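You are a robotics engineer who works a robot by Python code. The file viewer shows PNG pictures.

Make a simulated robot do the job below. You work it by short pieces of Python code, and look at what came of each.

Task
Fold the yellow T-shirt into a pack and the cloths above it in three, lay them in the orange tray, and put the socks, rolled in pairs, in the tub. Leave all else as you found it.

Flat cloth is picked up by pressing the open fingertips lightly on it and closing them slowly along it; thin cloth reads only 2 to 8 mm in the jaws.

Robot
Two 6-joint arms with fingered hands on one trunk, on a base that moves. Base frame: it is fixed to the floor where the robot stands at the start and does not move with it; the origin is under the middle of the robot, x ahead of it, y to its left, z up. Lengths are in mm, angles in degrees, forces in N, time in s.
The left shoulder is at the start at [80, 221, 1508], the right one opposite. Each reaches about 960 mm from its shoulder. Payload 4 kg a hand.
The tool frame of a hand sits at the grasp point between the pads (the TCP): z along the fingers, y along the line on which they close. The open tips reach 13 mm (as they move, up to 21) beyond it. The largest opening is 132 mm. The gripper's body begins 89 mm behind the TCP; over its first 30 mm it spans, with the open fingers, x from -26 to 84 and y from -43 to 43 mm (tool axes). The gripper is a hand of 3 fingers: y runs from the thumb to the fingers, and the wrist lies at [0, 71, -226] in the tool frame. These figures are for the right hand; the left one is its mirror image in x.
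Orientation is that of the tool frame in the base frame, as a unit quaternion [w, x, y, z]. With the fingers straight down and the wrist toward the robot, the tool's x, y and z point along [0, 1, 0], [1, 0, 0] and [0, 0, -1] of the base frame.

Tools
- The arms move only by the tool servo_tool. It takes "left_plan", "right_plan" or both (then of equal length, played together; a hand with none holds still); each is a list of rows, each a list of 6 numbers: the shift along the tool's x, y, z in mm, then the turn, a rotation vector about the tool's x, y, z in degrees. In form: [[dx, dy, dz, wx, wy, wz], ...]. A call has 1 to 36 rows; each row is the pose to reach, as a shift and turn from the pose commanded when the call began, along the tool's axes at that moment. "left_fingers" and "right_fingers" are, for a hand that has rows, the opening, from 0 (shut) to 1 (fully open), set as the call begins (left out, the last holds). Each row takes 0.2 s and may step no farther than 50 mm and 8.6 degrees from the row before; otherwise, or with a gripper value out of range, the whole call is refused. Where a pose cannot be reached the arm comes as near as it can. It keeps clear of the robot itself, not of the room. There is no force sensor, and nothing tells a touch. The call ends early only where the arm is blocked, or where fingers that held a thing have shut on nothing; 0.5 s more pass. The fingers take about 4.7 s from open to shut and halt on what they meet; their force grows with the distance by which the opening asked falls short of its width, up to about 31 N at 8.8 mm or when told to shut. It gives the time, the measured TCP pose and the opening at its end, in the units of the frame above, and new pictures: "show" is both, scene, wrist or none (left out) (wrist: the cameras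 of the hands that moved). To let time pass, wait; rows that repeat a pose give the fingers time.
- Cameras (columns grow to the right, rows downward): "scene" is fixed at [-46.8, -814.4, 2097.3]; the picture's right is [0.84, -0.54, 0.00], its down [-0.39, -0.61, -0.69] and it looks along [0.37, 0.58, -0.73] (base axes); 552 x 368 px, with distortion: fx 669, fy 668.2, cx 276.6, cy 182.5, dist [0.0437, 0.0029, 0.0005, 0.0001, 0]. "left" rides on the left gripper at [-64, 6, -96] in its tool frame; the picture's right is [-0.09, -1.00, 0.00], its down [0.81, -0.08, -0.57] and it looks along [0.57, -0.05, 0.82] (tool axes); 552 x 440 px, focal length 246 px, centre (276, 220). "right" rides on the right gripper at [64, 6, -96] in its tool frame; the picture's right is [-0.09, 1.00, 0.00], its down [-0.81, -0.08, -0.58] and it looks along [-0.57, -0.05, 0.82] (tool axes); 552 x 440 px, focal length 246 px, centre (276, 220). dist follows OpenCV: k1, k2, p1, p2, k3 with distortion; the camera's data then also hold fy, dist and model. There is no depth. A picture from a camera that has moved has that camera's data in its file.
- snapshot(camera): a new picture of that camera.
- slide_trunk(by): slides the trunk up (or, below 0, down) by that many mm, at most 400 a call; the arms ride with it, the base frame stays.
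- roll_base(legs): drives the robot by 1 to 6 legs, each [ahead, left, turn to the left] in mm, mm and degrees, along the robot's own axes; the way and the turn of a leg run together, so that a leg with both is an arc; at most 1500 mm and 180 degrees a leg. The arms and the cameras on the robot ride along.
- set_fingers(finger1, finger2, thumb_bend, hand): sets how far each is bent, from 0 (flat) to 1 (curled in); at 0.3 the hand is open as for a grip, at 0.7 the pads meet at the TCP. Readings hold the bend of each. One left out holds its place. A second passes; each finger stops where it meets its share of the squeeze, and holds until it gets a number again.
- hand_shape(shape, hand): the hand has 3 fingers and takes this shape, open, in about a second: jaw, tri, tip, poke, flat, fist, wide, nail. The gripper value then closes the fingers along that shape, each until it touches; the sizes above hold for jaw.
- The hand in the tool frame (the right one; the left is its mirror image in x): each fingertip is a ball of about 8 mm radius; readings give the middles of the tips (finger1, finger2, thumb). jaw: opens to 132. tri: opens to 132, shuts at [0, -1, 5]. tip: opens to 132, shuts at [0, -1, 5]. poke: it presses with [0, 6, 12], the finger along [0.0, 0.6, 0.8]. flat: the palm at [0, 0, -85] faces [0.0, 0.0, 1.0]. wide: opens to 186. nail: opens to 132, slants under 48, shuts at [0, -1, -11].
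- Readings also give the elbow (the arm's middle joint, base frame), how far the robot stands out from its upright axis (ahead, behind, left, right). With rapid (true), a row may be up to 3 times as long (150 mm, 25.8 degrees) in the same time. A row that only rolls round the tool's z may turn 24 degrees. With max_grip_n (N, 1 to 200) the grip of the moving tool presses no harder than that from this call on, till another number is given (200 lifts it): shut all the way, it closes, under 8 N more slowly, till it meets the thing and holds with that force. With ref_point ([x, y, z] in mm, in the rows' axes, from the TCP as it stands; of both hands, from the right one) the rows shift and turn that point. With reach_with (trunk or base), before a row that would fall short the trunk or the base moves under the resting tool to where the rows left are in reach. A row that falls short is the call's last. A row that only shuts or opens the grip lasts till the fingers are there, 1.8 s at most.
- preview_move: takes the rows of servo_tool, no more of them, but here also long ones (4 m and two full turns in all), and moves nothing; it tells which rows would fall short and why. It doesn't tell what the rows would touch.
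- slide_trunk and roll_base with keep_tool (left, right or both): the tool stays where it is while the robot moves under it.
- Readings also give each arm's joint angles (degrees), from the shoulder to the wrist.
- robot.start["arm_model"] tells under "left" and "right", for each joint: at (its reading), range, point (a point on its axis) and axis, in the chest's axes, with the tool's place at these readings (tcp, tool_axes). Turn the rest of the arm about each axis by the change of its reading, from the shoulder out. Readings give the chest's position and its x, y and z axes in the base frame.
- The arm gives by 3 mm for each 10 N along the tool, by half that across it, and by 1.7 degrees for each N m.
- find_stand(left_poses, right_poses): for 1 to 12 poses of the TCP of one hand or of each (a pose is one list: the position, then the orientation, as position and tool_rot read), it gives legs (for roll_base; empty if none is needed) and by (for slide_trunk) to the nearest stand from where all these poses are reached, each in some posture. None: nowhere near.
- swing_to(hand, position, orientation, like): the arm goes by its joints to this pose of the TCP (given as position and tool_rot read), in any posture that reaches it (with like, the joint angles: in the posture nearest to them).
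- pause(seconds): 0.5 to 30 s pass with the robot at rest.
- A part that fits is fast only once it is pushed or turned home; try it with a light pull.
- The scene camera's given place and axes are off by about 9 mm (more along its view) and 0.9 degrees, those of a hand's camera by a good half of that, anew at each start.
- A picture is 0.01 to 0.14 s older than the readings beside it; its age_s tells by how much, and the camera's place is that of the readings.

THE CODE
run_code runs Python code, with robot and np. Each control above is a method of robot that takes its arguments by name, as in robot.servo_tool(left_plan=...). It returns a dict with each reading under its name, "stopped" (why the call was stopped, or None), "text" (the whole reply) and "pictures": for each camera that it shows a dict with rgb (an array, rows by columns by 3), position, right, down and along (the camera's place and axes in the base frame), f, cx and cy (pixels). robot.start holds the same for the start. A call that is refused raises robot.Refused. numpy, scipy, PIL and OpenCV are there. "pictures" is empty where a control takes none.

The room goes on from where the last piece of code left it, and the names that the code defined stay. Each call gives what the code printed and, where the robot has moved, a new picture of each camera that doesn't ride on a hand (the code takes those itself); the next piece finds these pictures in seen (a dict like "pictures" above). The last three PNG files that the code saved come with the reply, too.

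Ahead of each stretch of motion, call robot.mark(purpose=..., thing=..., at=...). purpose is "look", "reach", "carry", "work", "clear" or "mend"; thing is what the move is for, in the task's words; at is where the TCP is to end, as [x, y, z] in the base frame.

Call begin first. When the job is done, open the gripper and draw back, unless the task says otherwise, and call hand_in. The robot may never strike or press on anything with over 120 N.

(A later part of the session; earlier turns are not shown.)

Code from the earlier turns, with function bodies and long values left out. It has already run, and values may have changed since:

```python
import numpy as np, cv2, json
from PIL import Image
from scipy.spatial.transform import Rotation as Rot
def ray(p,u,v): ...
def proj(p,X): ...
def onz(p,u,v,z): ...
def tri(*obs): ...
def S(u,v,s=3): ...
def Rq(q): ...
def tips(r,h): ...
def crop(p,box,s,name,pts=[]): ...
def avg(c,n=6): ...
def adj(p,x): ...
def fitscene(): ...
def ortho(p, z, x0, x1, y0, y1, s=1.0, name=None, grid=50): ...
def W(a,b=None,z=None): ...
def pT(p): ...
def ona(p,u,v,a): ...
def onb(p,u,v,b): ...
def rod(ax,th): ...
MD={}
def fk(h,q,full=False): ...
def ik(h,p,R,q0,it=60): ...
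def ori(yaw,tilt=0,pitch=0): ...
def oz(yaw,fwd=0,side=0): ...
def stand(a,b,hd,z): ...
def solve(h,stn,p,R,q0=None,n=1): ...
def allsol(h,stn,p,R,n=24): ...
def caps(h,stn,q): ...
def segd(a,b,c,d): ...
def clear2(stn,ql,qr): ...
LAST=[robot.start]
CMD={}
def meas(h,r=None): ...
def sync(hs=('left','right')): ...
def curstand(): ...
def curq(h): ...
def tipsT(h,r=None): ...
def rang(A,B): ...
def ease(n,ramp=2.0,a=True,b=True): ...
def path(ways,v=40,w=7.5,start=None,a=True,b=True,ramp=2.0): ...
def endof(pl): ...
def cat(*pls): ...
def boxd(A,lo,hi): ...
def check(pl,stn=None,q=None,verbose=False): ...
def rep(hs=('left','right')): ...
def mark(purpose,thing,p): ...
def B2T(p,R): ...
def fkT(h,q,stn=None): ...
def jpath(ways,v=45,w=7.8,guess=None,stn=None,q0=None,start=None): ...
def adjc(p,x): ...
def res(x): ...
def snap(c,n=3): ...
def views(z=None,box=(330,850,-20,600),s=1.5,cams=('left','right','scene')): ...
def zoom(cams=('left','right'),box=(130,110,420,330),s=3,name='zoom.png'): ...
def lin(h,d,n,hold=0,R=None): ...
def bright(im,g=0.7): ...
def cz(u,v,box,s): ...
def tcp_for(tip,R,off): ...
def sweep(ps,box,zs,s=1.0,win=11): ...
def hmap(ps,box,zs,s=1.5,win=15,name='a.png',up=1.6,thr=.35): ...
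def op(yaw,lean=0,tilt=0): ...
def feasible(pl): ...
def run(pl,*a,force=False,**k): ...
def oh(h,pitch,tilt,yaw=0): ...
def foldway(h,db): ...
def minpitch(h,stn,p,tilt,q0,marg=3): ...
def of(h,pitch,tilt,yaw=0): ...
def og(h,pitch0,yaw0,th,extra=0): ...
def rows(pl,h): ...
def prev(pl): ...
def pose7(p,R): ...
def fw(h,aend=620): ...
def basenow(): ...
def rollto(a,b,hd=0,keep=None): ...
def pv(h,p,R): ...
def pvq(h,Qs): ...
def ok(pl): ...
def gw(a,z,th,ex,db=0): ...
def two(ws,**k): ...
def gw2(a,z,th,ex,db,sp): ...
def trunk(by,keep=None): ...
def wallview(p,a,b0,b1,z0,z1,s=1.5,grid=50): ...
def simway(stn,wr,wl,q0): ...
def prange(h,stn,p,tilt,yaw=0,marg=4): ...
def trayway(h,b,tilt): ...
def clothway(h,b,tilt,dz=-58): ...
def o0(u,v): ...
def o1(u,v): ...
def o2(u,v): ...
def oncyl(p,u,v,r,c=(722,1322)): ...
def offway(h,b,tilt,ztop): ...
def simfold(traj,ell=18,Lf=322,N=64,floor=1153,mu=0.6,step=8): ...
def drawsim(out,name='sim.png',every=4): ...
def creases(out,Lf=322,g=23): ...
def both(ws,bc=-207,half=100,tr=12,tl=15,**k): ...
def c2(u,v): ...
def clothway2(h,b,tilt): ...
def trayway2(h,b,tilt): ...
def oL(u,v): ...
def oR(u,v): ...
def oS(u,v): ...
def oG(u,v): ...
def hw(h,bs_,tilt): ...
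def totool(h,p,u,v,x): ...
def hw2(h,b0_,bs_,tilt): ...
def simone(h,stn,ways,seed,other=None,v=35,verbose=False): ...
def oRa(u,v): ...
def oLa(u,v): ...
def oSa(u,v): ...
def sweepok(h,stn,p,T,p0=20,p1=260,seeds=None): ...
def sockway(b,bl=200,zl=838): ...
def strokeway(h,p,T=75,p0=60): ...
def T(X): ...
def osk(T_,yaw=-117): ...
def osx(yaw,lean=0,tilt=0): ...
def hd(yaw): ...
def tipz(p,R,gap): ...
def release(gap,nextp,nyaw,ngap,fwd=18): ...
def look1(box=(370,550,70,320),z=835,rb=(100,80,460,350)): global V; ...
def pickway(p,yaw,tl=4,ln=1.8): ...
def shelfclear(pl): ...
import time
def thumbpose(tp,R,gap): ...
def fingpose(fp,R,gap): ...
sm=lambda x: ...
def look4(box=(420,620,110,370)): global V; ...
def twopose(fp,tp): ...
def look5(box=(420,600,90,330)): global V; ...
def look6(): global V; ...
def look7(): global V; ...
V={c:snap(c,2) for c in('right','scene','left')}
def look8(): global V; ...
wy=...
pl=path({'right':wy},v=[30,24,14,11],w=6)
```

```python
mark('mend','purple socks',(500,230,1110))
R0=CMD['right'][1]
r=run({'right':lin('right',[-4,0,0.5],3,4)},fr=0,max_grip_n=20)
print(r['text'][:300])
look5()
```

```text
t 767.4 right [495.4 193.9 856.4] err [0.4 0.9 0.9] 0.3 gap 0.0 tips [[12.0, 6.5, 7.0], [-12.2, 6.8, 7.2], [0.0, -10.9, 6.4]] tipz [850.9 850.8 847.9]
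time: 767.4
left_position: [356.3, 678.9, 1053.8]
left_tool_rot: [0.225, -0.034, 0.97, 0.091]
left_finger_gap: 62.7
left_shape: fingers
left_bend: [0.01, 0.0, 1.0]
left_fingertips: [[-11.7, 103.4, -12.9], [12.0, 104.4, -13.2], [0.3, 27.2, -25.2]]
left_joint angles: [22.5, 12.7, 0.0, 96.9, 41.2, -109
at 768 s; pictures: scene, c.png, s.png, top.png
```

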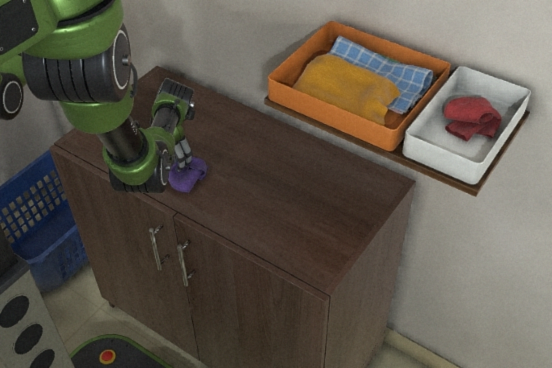

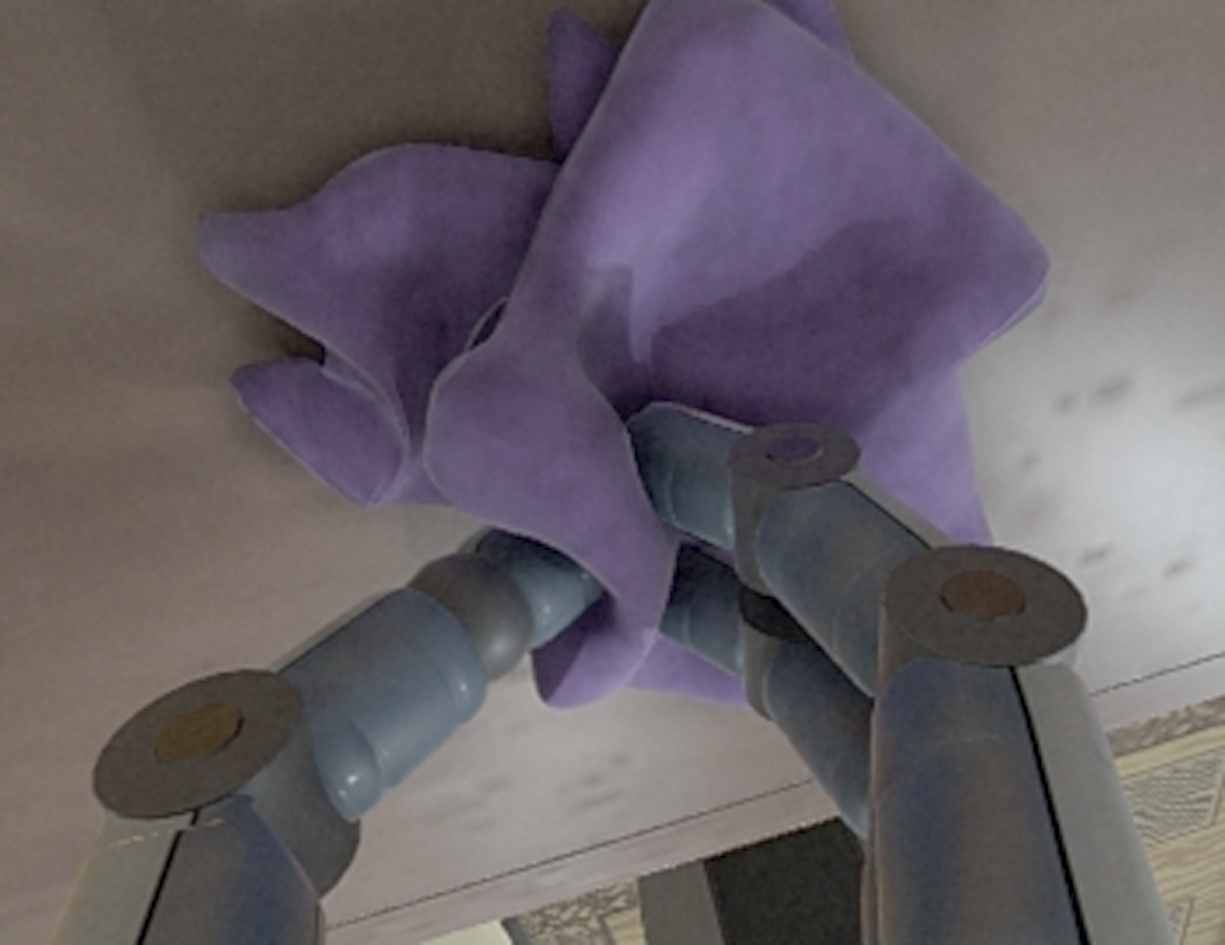

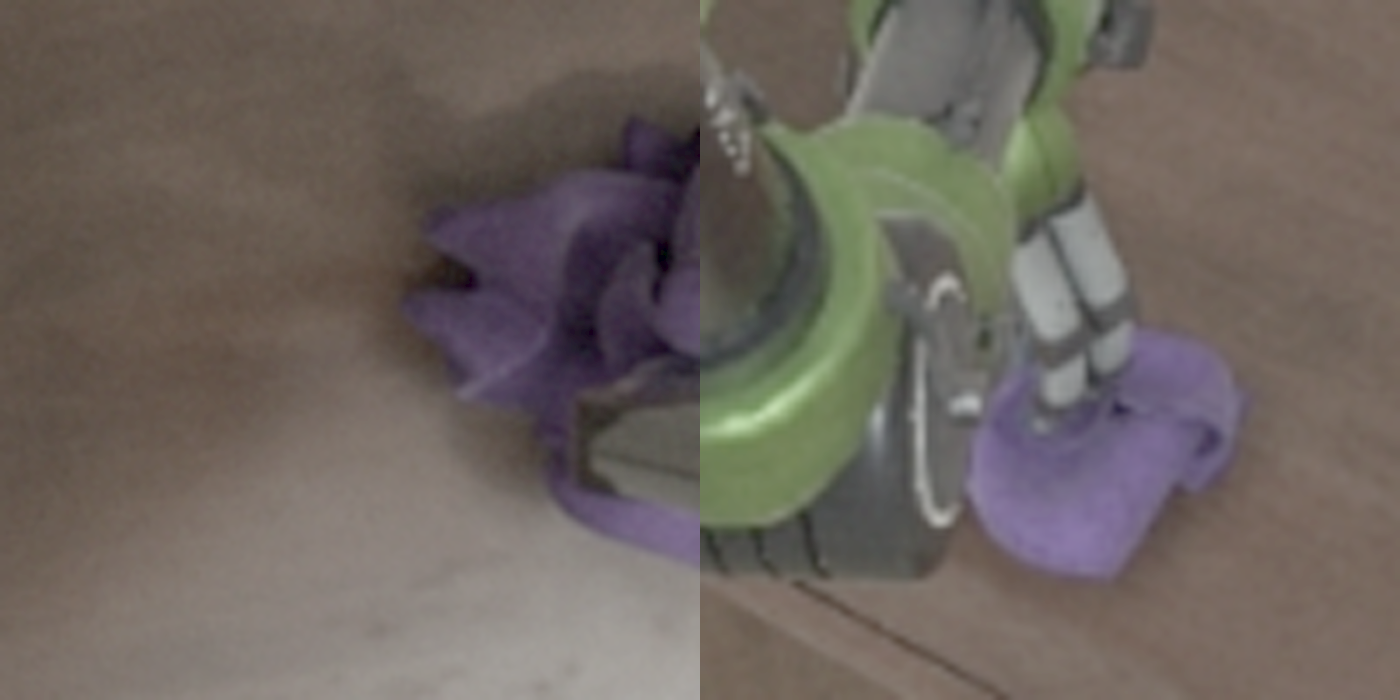

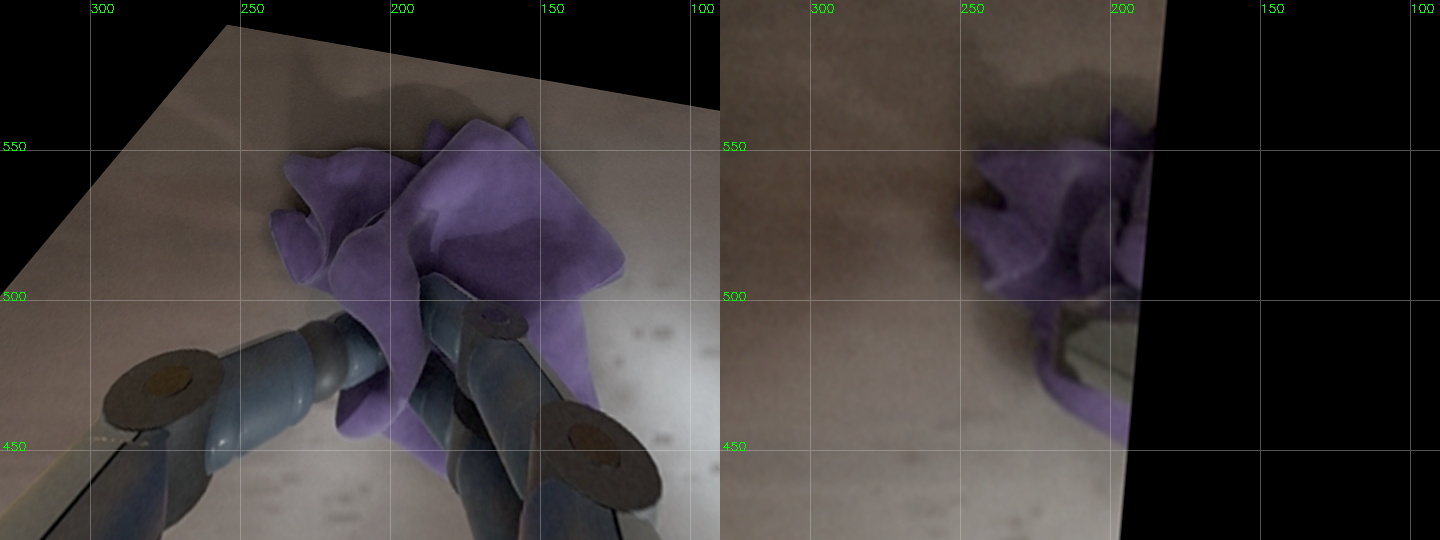

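```python
pl=path({'right':[((496,200,930),osx(-96,8,0)),((499,240,1110),osx(-94,0,0))]},v=36)
check(pl); r=run(pl)
look8()
```

```text
rows 9 {'right': [0.0, 0.0, 21.7, 7.1]} arms 162 {'shelf': (144, 'r', 3, 2), 'trayfront': (151, 'r', 3, 3), 'wall': (242, 'r', 6, 8), 'top': (117, 'r', 4, 0), 'rail': (146, 'r', 3, 8), 'trayleft': (153, 'r', 3, 3), 'trayright': (418, 'r', 1, 4), 'tubfront': (432, 'r', 1, 4), 'tubback': (553, 'r', 3, 4), 'tubright': (566, 'r', 1, 3)}
   q {'right': [-31.0, 18.0, 101.0, 32.0, -93.0, 134.0]}
t 774.2 right [ 498.7  240.5 1111.1] err [-0.3  0.5  1.1] 0.2 gap 0.0 tips [[12.4, 5.6, 6.1], [-12.3, 5.5, 6.6], [0.6, -8.1, 5.1]] tipz [1105.1 1104.5 1106. ]
at 775 s; pictures: scene, c.png, s.png
```

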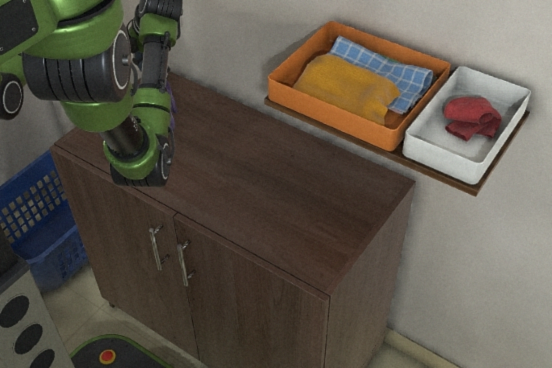

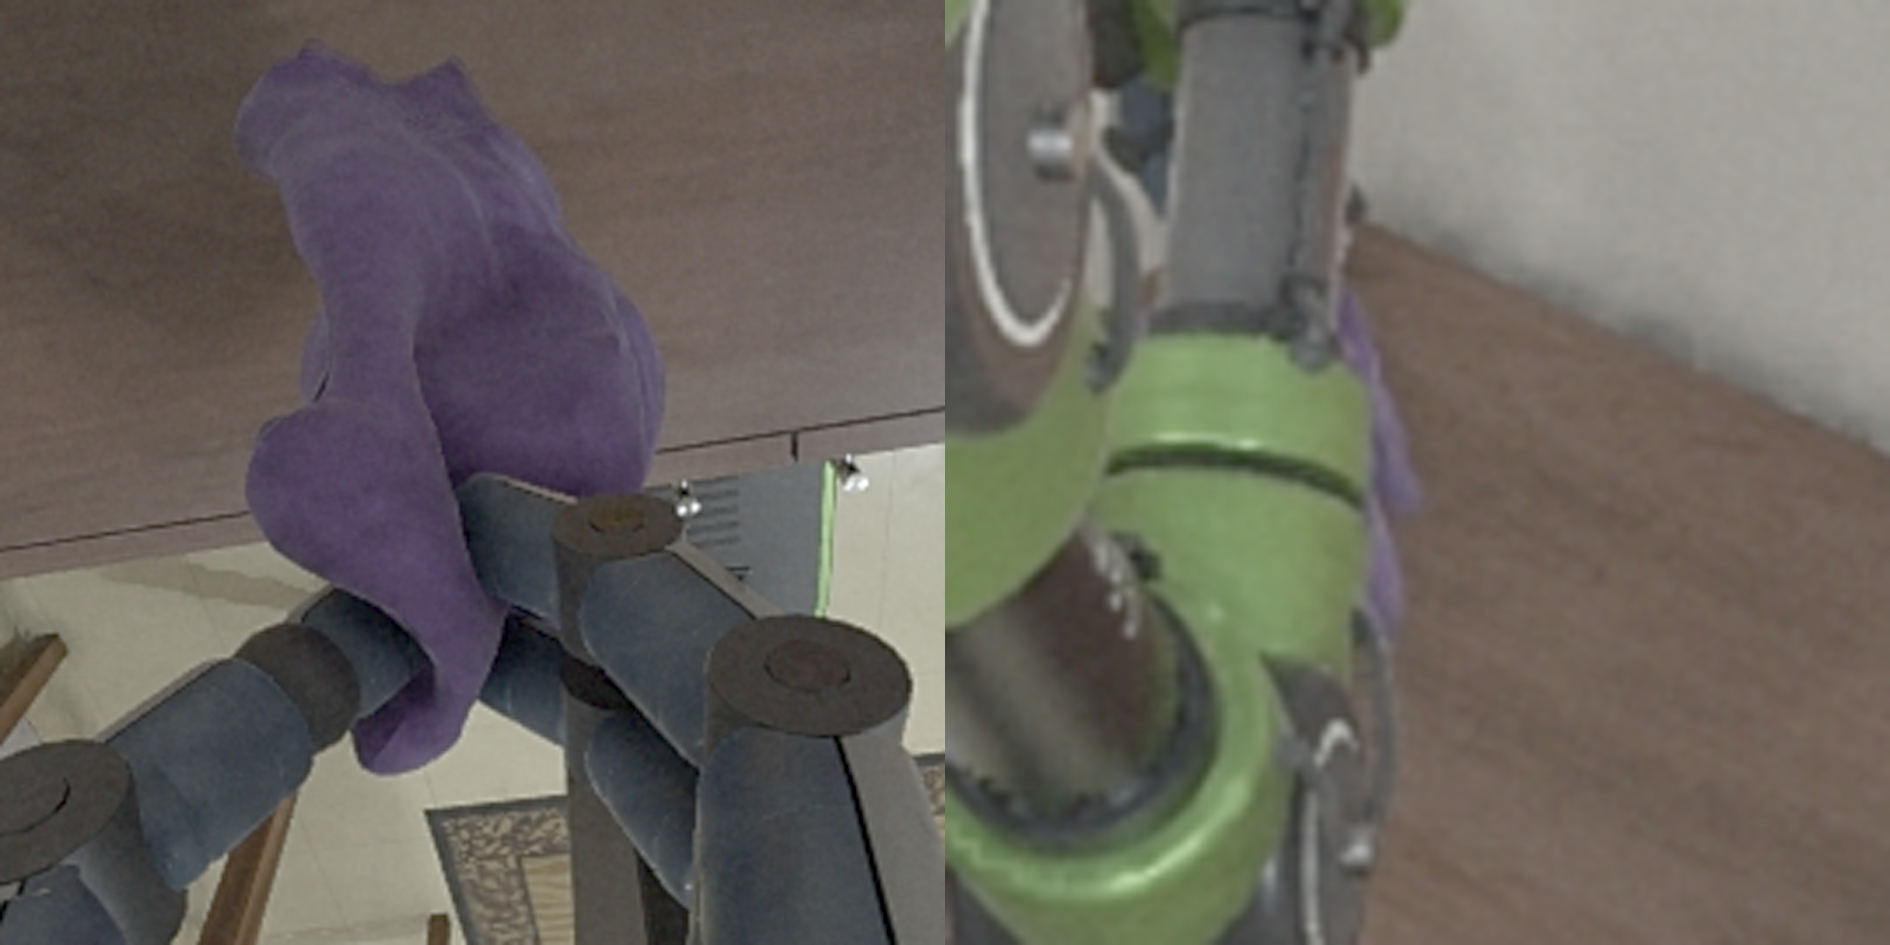

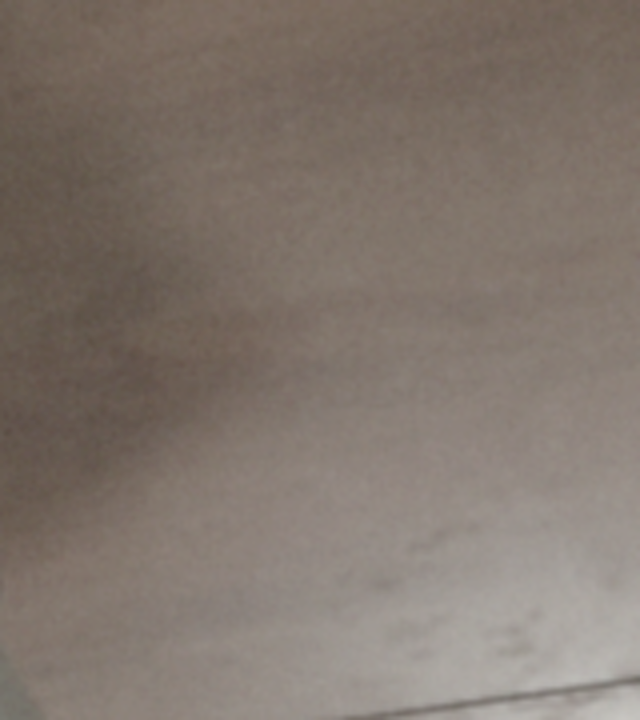

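```python
p=CMD['right'][0]
for d in (0,50,100,150,200,250):
    print(d,[proj(V[c],np.array([[p[0]+x,p[1],p[2]-d]]))[0].round() for c in('scene','right','left') for x in (0,50)])
print(V['left']['position'],V['left']['along'],V['left']['right'],V['left']['down'])
print(CMD['left'])
Image.fromarray(bright(np.hstack([V[c]['rgb'] for c in('left','right')]),.6)).resize((1656,660),Image.LANCZOS).save('hands.png')
Image.fromarray(bright(crop(V['scene'],(140,50,220,160),9,'c.png'),.6)).save('c.png')
print(MD['right']['rng'], MD['left']['rng'])
```

```text
0 [array([152.,  80.]), array([166.,  69.]), array([263., 217.]), array([238., 112.]), array([1974.,  584.]), array([2185.,  260.])]
50 [array([155.,  96.]), array([169.,  86.]), array([267., 175.]), array([250.,  93.]), array([1012.,  354.]), array([1028.,  214.])]
100 [array([158., 112.]), array([171., 101.]), array([269., 150.]), array([257.,  82.]), array([755., 292.]), array([754., 203.])]
150 [array([161., 127.]), array([174., 116.]), array([270., 133.]), array([261.,  76.]), array([635., 264.]), array([631., 198.])]
200 [array([164., 141.]), array([176., 131.]), array([271., 121.]), array([263.,  72.]), array([566., 247.]), array([561., 195.])]
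250 [array([166., 155.]), array([179., 144.]), array([272., 112.]), array([265.,  68.]), array([521., 236.]), array([516., 194.])]
[ 609.7  464.2 1169.4] [-0.1  0.2 -1. ] [-0.2 -1.  -0.1] [-1.   0.2  0.1]
(array([ 597.4,  480.5, 1053.1]), array([[-0.8,  0.3,  0.5],
       [ 0.3,  0.9,  0. ],
       [-0.4,  0.2, -0.9]]))
[[-107.  107.]
 [ -66.  124.]
 [   2.  147.]
 [-164.  164.]
 [-115.  115.]
 [-172.  172.]] [[-107.  107.]
 [ -66.  124.]
 [   2.  147.]
 [-164.  164.]
 [-115.  115.]
 [-172.  172.]]
at 775 s; pictures: hands.png, c.png
```

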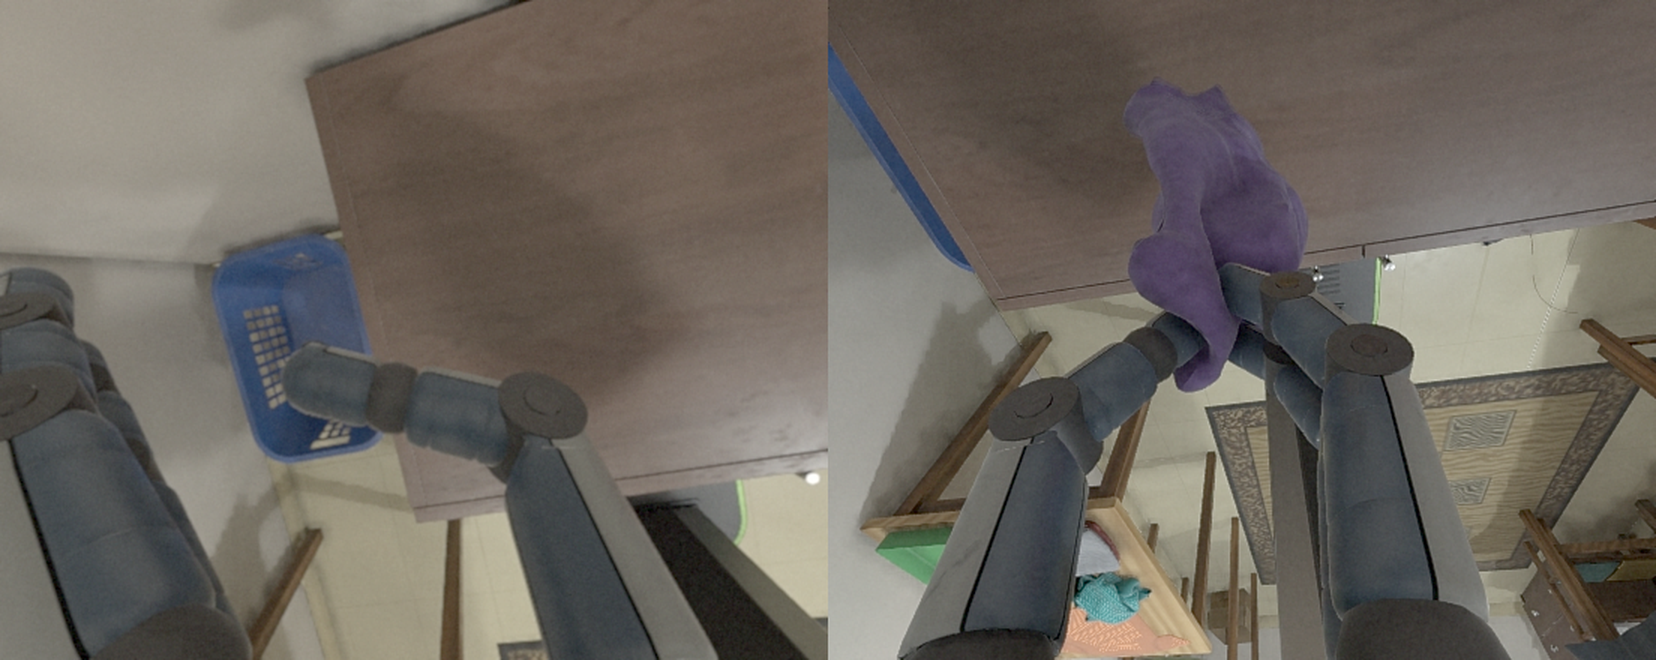

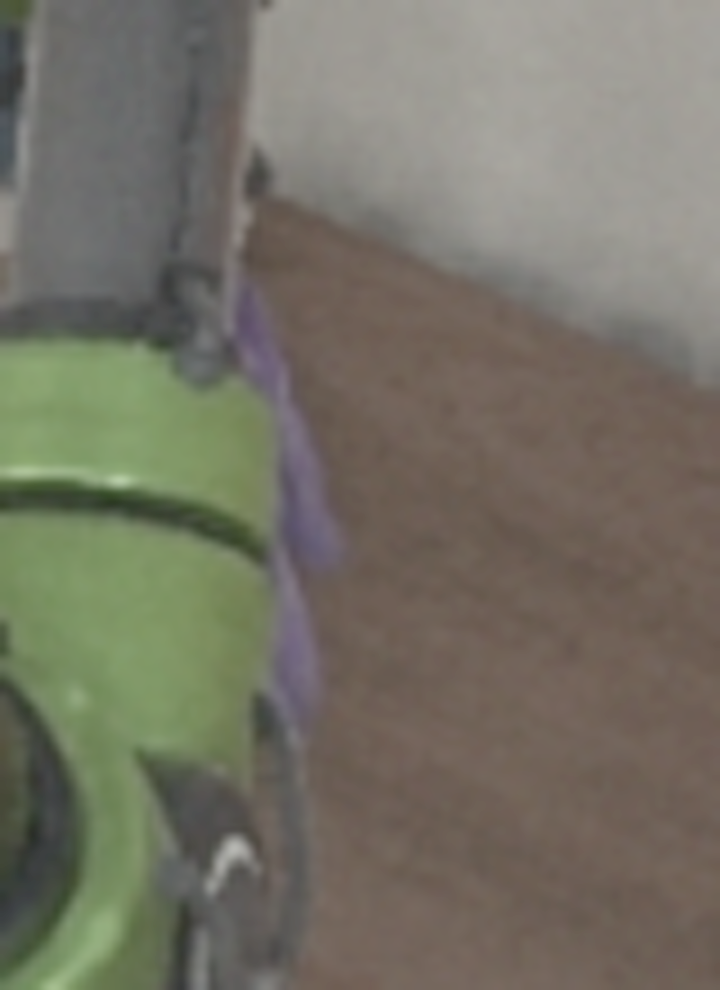

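```python
print(curq('left'))
def campose(p,R,h='left'):
    s=-1 if h=='left' else 1
    if h=='left':
        return dict(position=p+R@np.array([-64,6,-96.]),right=R@np.array([-.09,-1,0]),down=R@np.array([.81,-.08,-.57]),along=R@np.array([.57,-.05,.82]))
    return dict(position=p+R@np.array([64,6,-96.]),right=R@np.array([-.09,1,0]),down=R@np.array([-.81,-.08,-.58]),along=R@np.array([-.57,-.05,.82]))
def pj(c,P):
    d=np.array(P,float)-c['position']; z=d@c['along']; return np.stack([276+246*(d@c['right'])/z,220+246*(d@c['down'])/z],-1)
pts=np.array([[520,240,1100],[520,240,900],[500,150,840],[500,300,825],[440,60,825],[560,300,825]])
p0,R0=CMD['left']; stn=curstand(); q0=curq('left')
for dp in [(0,0,0),(30,-20,-40),(50,-40,-60)]:
  for ax in (35,45,55):
    for ay in (0,15,30):
        R=Rot.from_euler('y',ay,degrees=True).as_matrix()@Rot.from_euler('x',-ax,degrees=True).as_matrix()@R0
        p=p0+np.array(dp); q,e,ea=solve('left',stn,p,R,q0); c=campose(p,R)
        print(dp,ax,ay,'e',round(e),round(ea),q.round(),c['position'].round(),pj(c,pts).round().astype(int).tolist())
```

```text
[  22.5   12.6   97.    41.2 -109.2   52.6]
(0, 0, 0) 35 0 e 0 0 [  34.   20.   73.   73. -113.   51.] [ 607.  533. 1156.] [[598, 241], [380, 231], [388, 228], [320, 250], [415, 244], [313, 215]]
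(0, 0, 0) 35 15 e 3 1 [  32.   26.   68.   70. -115.   65.] [ 633.  533. 1150.] [[558, 250], [367, 204], [375, 198], [306, 214], [396, 215], [305, 179]]
(0, 0, 0) 35 30 e 10 3 [  30.   33.   58.   68. -115.   76.] [ 657.  533. 1137.] [[521, 251], [360, 176], [368, 167], [298, 177], [384, 185], [302, 140]]
(0, 0, 0) 45 0 e 0 0 [  36.   23.   64.   80. -115.   49.] [ 607.  550. 1145.] [[525, 236], [346, 235], [351, 232], [290, 256], [373, 247], [282, 221]]
(0, 0, 0) 45 15 e 1 0 [  34.   27.   60.   78. -115.   64.] [ 631.  550. 1139.] [[496, 245], [334, 210], [338, 205], [276, 220], [356, 221], [274, 186]]
(0, 0, 0) 45 30 e 2 0 [  32.   33.   53.   75. -115.   76.] [ 652.  550. 1128.] [[468, 247], [327, 183], [331, 175], [267, 183], [345, 193], [271, 148]]
(0, 0, 0) 55 0 e 9 2 [  37.   27.   52.   87. -115.   46.] [ 607.  565. 1132.] [[470, 235], [315, 240], [316, 238], [261, 262], [336, 252], [252, 228]]
(0, 0, 0) 55 15 e 1 0 [  36.   29.   51.   85. -115.   62.] [ 627.  565. 1127.] [[448, 243], [302, 216], [304, 211], [245, 227], [319, 227], [243, 192]]
(0, 0, 0) 55 30 e 0 0 [  34.   33.   47.   83. -114.   76.] [ 645.  565. 1116.] [[425, 247], [295, 190], [297, 183], [236, 190], [308, 200], [240, 154]]
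(30, -20, -40) 35 0 e 0 0 [  30.   24.   61.   70. -107.   43.] [ 637.  513. 1116.] [[702, 303], [399, 258], [403, 248], [330, 276], [431, 264], [322, 238]]
(30, -20, -40) 35 15 e 0 0 [  28.   30.   54.   67. -109.   56.] [ 663.  513. 1110.] [[617, 314], [380, 233], [385, 221], [312, 241], [406, 236], [311, 204]]
(30, -20, -40) 35 30 e 0 0 [  26.   39.   40.   64. -110.   66.] [ 687.  513. 1097.] [[549, 312], [367, 207], [373, 192], [301, 205], [390, 206], [304, 169]]
(30, -20, -40) 45 0 e 0 0 [  32.   28.   49.   77. -110.   39.] [ 637.  530. 1105.] [[600, 281], [365, 259], [366, 251], [302, 280], [388, 265], [293, 243]]
(30, -20, -40) 45 15 e 0 0 [  31.   33.   44.   75. -109.   53.] [ 661.  530. 1099.] [[543, 296], [347, 237], [348, 226], [283, 246], [366, 239], [281, 210]]
(30, -20, -40) 45 30 e 0 0 [  29.   41.   31.   71. -109.   63.] [ 682.  530. 1088.] [[492, 299], [334, 213], [337, 198], [271, 211], [350, 212], [275, 176]]
(30, -20, -40) 55 0 e 0 0 [  33.   36.   28.   82. -112.   31.] [ 637.  545. 1092.] [[528, 270], [335, 262], [332, 255], [274, 287], [351, 267], [265, 249]]
(30, -20, -40) 55 15 e 0 0 [  32.   38.   28.   81. -110.   47.] [ 657.  545. 1087.] [[487, 286], [316, 241], [315, 231], [254, 253], [329, 244], [252, 217]]
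(30, -20, -40) 55 30 e 2 0 [  31.   46.   15.   77. -107.   57.] [ 675.  545. 1076.] [[447, 291], [304, 218], [303, 205], [241, 218], [314, 219], [245, 182]]
(50, -40, -60) 35 0 e 0 0 [  27.   27.   53.   70. -103.   40.] [ 657.  493. 1096.] [[780, 367], [406, 281], [409, 265], [331, 297], [437, 279], [323, 256]]
(50, -40, -60) 35 15 e 0 0 [  26.   33.   45.   66. -105.   52.] [ 683.  493. 1090.] [[650, 370], [382, 255], [387, 237], [311, 261], [408, 250], [309, 223]]
(50, -40, -60) 35 30 e 0 0 [  24.   47.   21.   62. -103.   57.] [ 707.  493. 1077.] [[556, 357], [364, 229], [372, 208], [296, 225], [389, 221], [300, 190]]
(50, -40, -60) 45 0 e 0 0 [  29.   32.   38.   76. -105.   33.] [ 657.  510. 1085.] [[652, 326], [373, 280], [372, 266], [304, 301], [394, 278], [295, 261]]
(50, -40, -60) 45 15 e 0 0 [  28.   38.   31.   73. -105.   46.] [ 681.  510. 1079.] [[569, 340], [350, 258], [351, 241], [283, 266], [368, 253], [281, 229]]
(50, -40, -60) 45 30 e 12 0 [  26.   44.   22.   70. -105.   58.] [ 702.  510. 1068.] [[501, 337], [333, 233], [336, 214], [267, 231], [350, 226], [271, 196]]
(50, -40, -60) 55 0 e 15 0 [  31.   38.   22.   82. -110.   27.] [ 657.  525. 1072.] [[568, 303], [343, 282], [338, 269], [278, 307], [357, 280], [268, 267]]
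(50, -40, -60) 55 15 e 15 0 [  30.   40.   22.   80. -107.   43.] [ 677.  525. 1067.] [[510, 321], [321, 261], [318, 246], [255, 273], [333, 257], [253, 235]]
(50, -40, -60) 55 30 e 24 1 [  28.   42.   22.   79. -106.   60.] [ 695.  525. 1056.] [[457, 325], [304, 238], [303, 220], [238, 238], [315, 232], [243, 202]]
at 775 s; pictures: none, as the robot has not moved
```

```python
R=Rot.from_euler('y',28,degrees=True).as_matrix()@Rot.from_euler('x',-45,degrees=True).as_matrix()@R0
pL=np.array([630,420,1020.])
c=campose(pL,R); print(c['position'],pj(c,pts).round().astype(int).tolist())
pl=path({'left':[(pL,R)]},v=30,w=7)
check(pl)
if ok(pl):
    mark('look','purple socks',pL); r=run(pl)
    V={c:snap(c,3) for c in('left','right')}
    Image.fromarray(bright(V['left']['rgb'],.6)).resize((1380,1100),Image.LANCZOS).save('c.png')
```

```text
[ 681.9  489.1 1096.6] [[477, 315], [313, 222], [321, 206], [248, 222], [338, 220], [250, 185]]
rows 9 {'left': [0.0, 0.0, 4.8, 8.1]} arms 164 {'shelf': (450, 'l', 5, 8), 'trayfront': (468, 'l', 5, 8), 'wall': (123, 'l', 6, 8), 'top': (244, 'l', 4, 8), 'rail': (101, 'l', 3, 5), 'trayleft': (463, 'l', 5, 8), 'trayright': (762, 'l', 5, 8), 'tubfront': (781, 'l', 5, 8), 'tubback': (799, 'l', 5, 8), 'tubright': (932, 'l', 5, 8)}
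   q {'left': [25.0, 34.0, 45.0, 75.0, -107.0, 69.0]}
t 777.5 left [ 630.1  420.  1020.8] err [0.1 0.  0.8] 0.2 gap 62.7 tips [[-11.7, 103.4, -12.9], [12.0, 104.4, -13.2], [0.3, 27.2, -25.2]] tipz [ 967.5  964.9 1023.4]
at 778 s; pictures: scene, c.png
```

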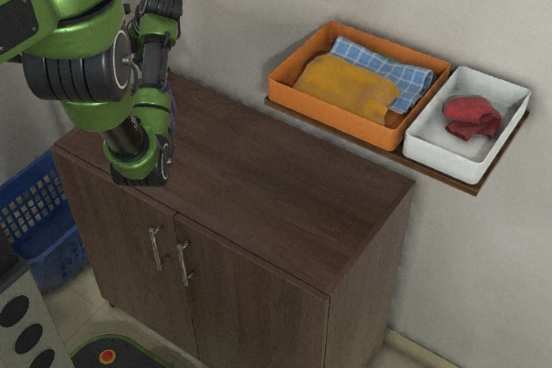

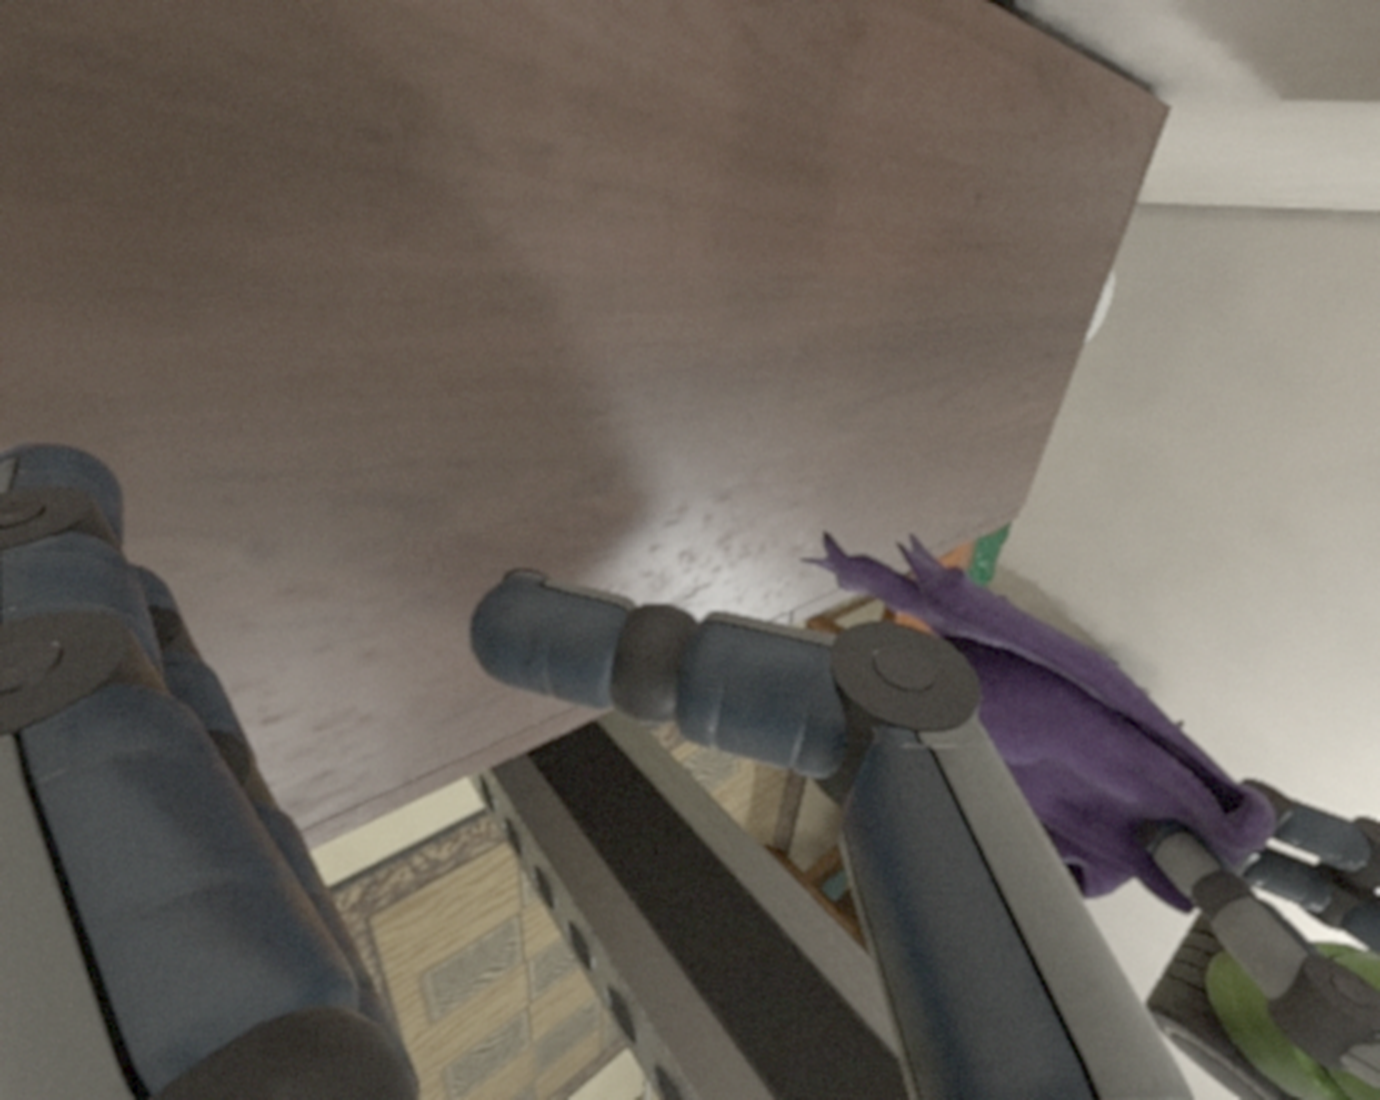

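```python
V={c:snap(c,3) for c in('left','right','scene')}
Image.fromarray(bright(crop(V['left'],(300,190,530,380),6,'c.png'),.5)).save('c.png')
Image.fromarray(bright(np.hstack([crop(V['right'],(180,40,330,190),6,'s.png'),crop(V['scene'],(150,60,200,150),10,'s.png')]),.55)).save('s.png')
```

```text
at 778 s; pictures: c.png, s.png
```

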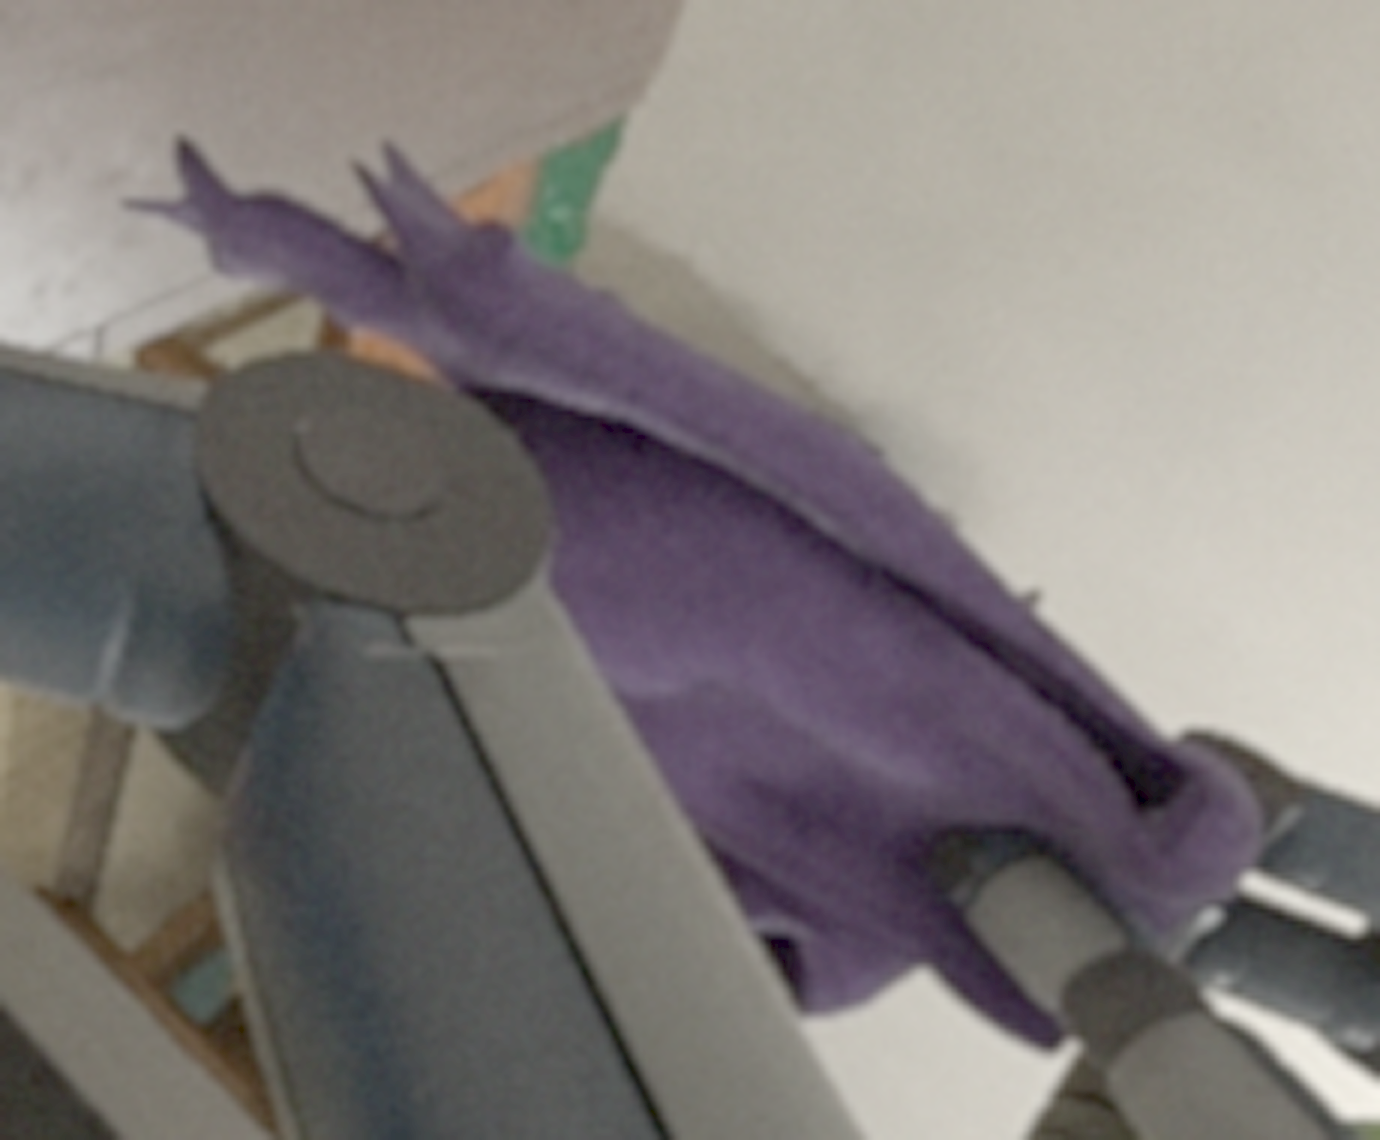

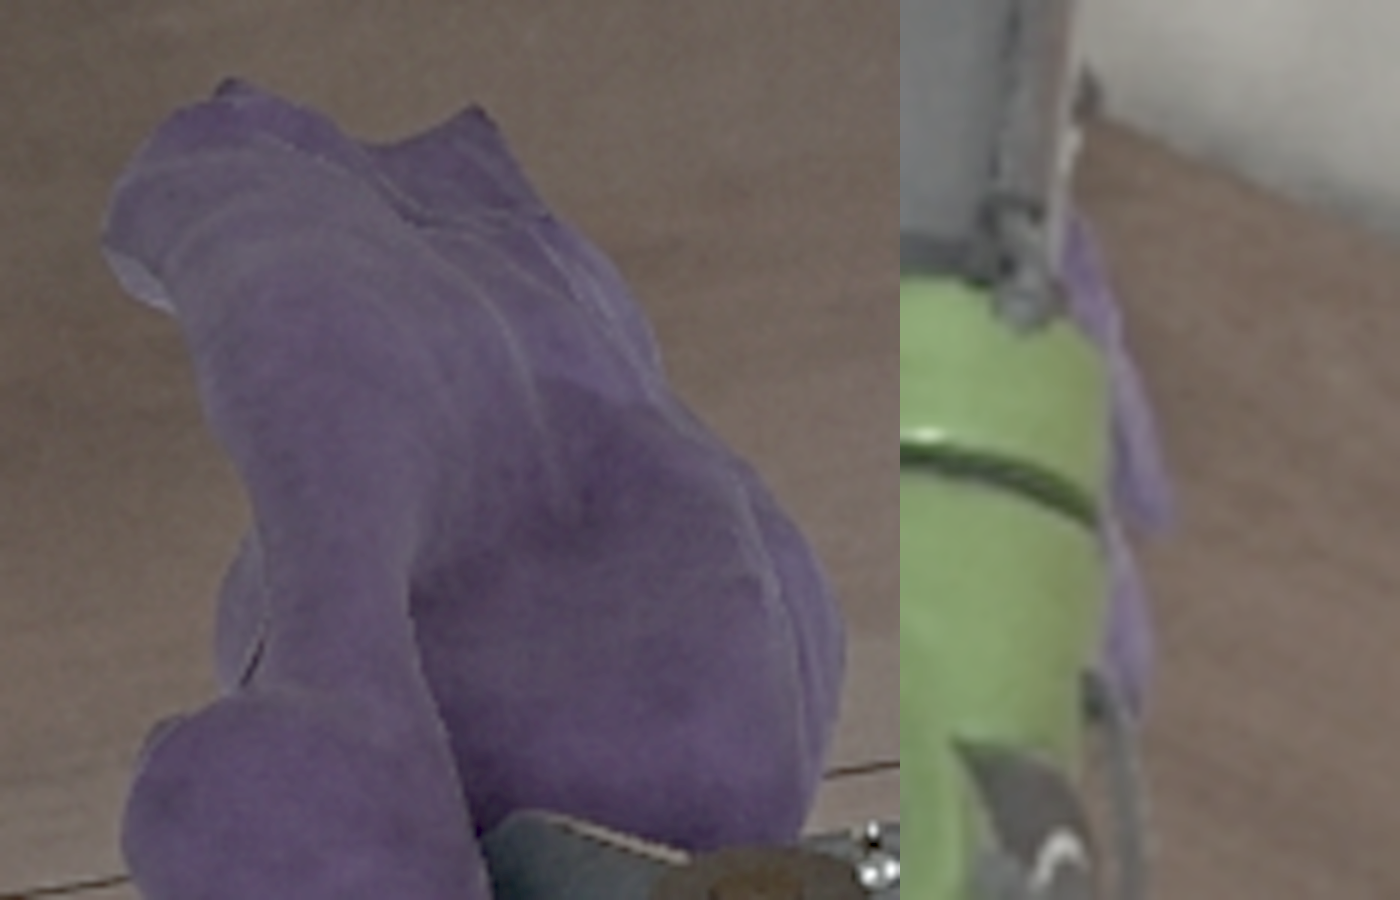

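```python
L=lambda x,y:(V['left'],300+x/6-.5,190+y/6-.5)
Rr=lambda x,y:(V['right'],180+x/6-.5,40+y/6-.5)
Sc=lambda x,y:(V['scene'],150+(x-900)/10-.5,60+y/10-.5)
print('p1 toe A',tri(L(390,143),Rr(475,105)),tri(L(390,143),Sc(1175,525)))
print('p1 toe B',tri(L(355,165),Rr(230,78)),tri(L(355,165),Rr(475,105)),tri(L(390,143),Rr(230,78)))
print('p2 toe',tri(L(183,135),Sc(1148,700)),tri(L(183,135),Rr(475,105)))
def onb(o,b):
    oo,d=ray(*o); return (oo+d*(b-oo[1])/d[1]).round()
for q in [(450,385),(620,425),(800,520),(1000,660),(1130,790),(480,230),(1050,1045),(810,1010),(620,695),(930,960),(125,205),(215,265)]:
    print(q,onb(L(*q),245),onb(L(*q),260))
```

```text
p1 toe A (array([563.1, 238.1, 968.6]), [0.1, 0.1]) (array([561.2, 237.4, 967.5]), [1.3, 1.3])
p1 toe B (array([571.1, 268.5, 978.9]), [0.2, 0.2]) (array([560.1, 239.9, 964.2]), [3.4, 3.4]) (array([573.7, 266.5, 982.7]), [2.7, 2.7])
p2 toe (array([542.4, 238.4, 920.1]), [1.0, 1.0]) (array([555.8, 244.5, 927.1]), [7.7, 7.7])
(450, 385) [525. 245. 998.] [ 535.  260. 1004.]
(620, 425) [ 536.  245. 1028.] [ 545.  260. 1032.]
(800, 520) [ 536.  245. 1058.] [ 545.  260. 1061.]
(1000, 660) [ 531.  245. 1089.] [ 541.  260. 1089.]
(1130, 790) [ 523.  245. 1109.] [ 532.  260. 1108.]
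(480, 230) [558. 245. 994.] [ 566.  260. 1000.]
(1050, 1045) [ 474.  245. 1118.] [ 487.  260. 1117.]
(810, 1010) [ 449.  245. 1092.] [ 463.  260. 1092.]
(620, 695) [ 484.  245. 1045.] [ 497.  260. 1049.]
(930, 960) [ 474.  245. 1101.] [ 487.  260. 1101.]
(125, 205) [524. 245. 914.] [534. 260. 925.]
(215, 265) [522. 245. 941.] [532. 260. 950.]
at 778 s; pictures: none, as the robot has not moved
```

```python
r=robot.set_fingers(finger1=0.3,finger2=0.3,thumb_bend=0.0,hand='left'); LAST[0]=r
print(r['left_fingertips'])
V={c:snap(c,3) for c in('left','right','scene')}
Image.fromarray(bright(crop(V['left'],(300,190,530,380),6,'c.png'),.5)).save('c.png')
Image.fromarray(bright(V['left']['rgb'],.6)).resize((1104,880),Image.LANCZOS).save('s.png')
```

```text
[[-12.0, 74.0, 5.1], [11.9, 74.0, 5.6], [-0.5, -88.6, -3.8]]
at 779 s; pictures: scene, c.png, s.png
```

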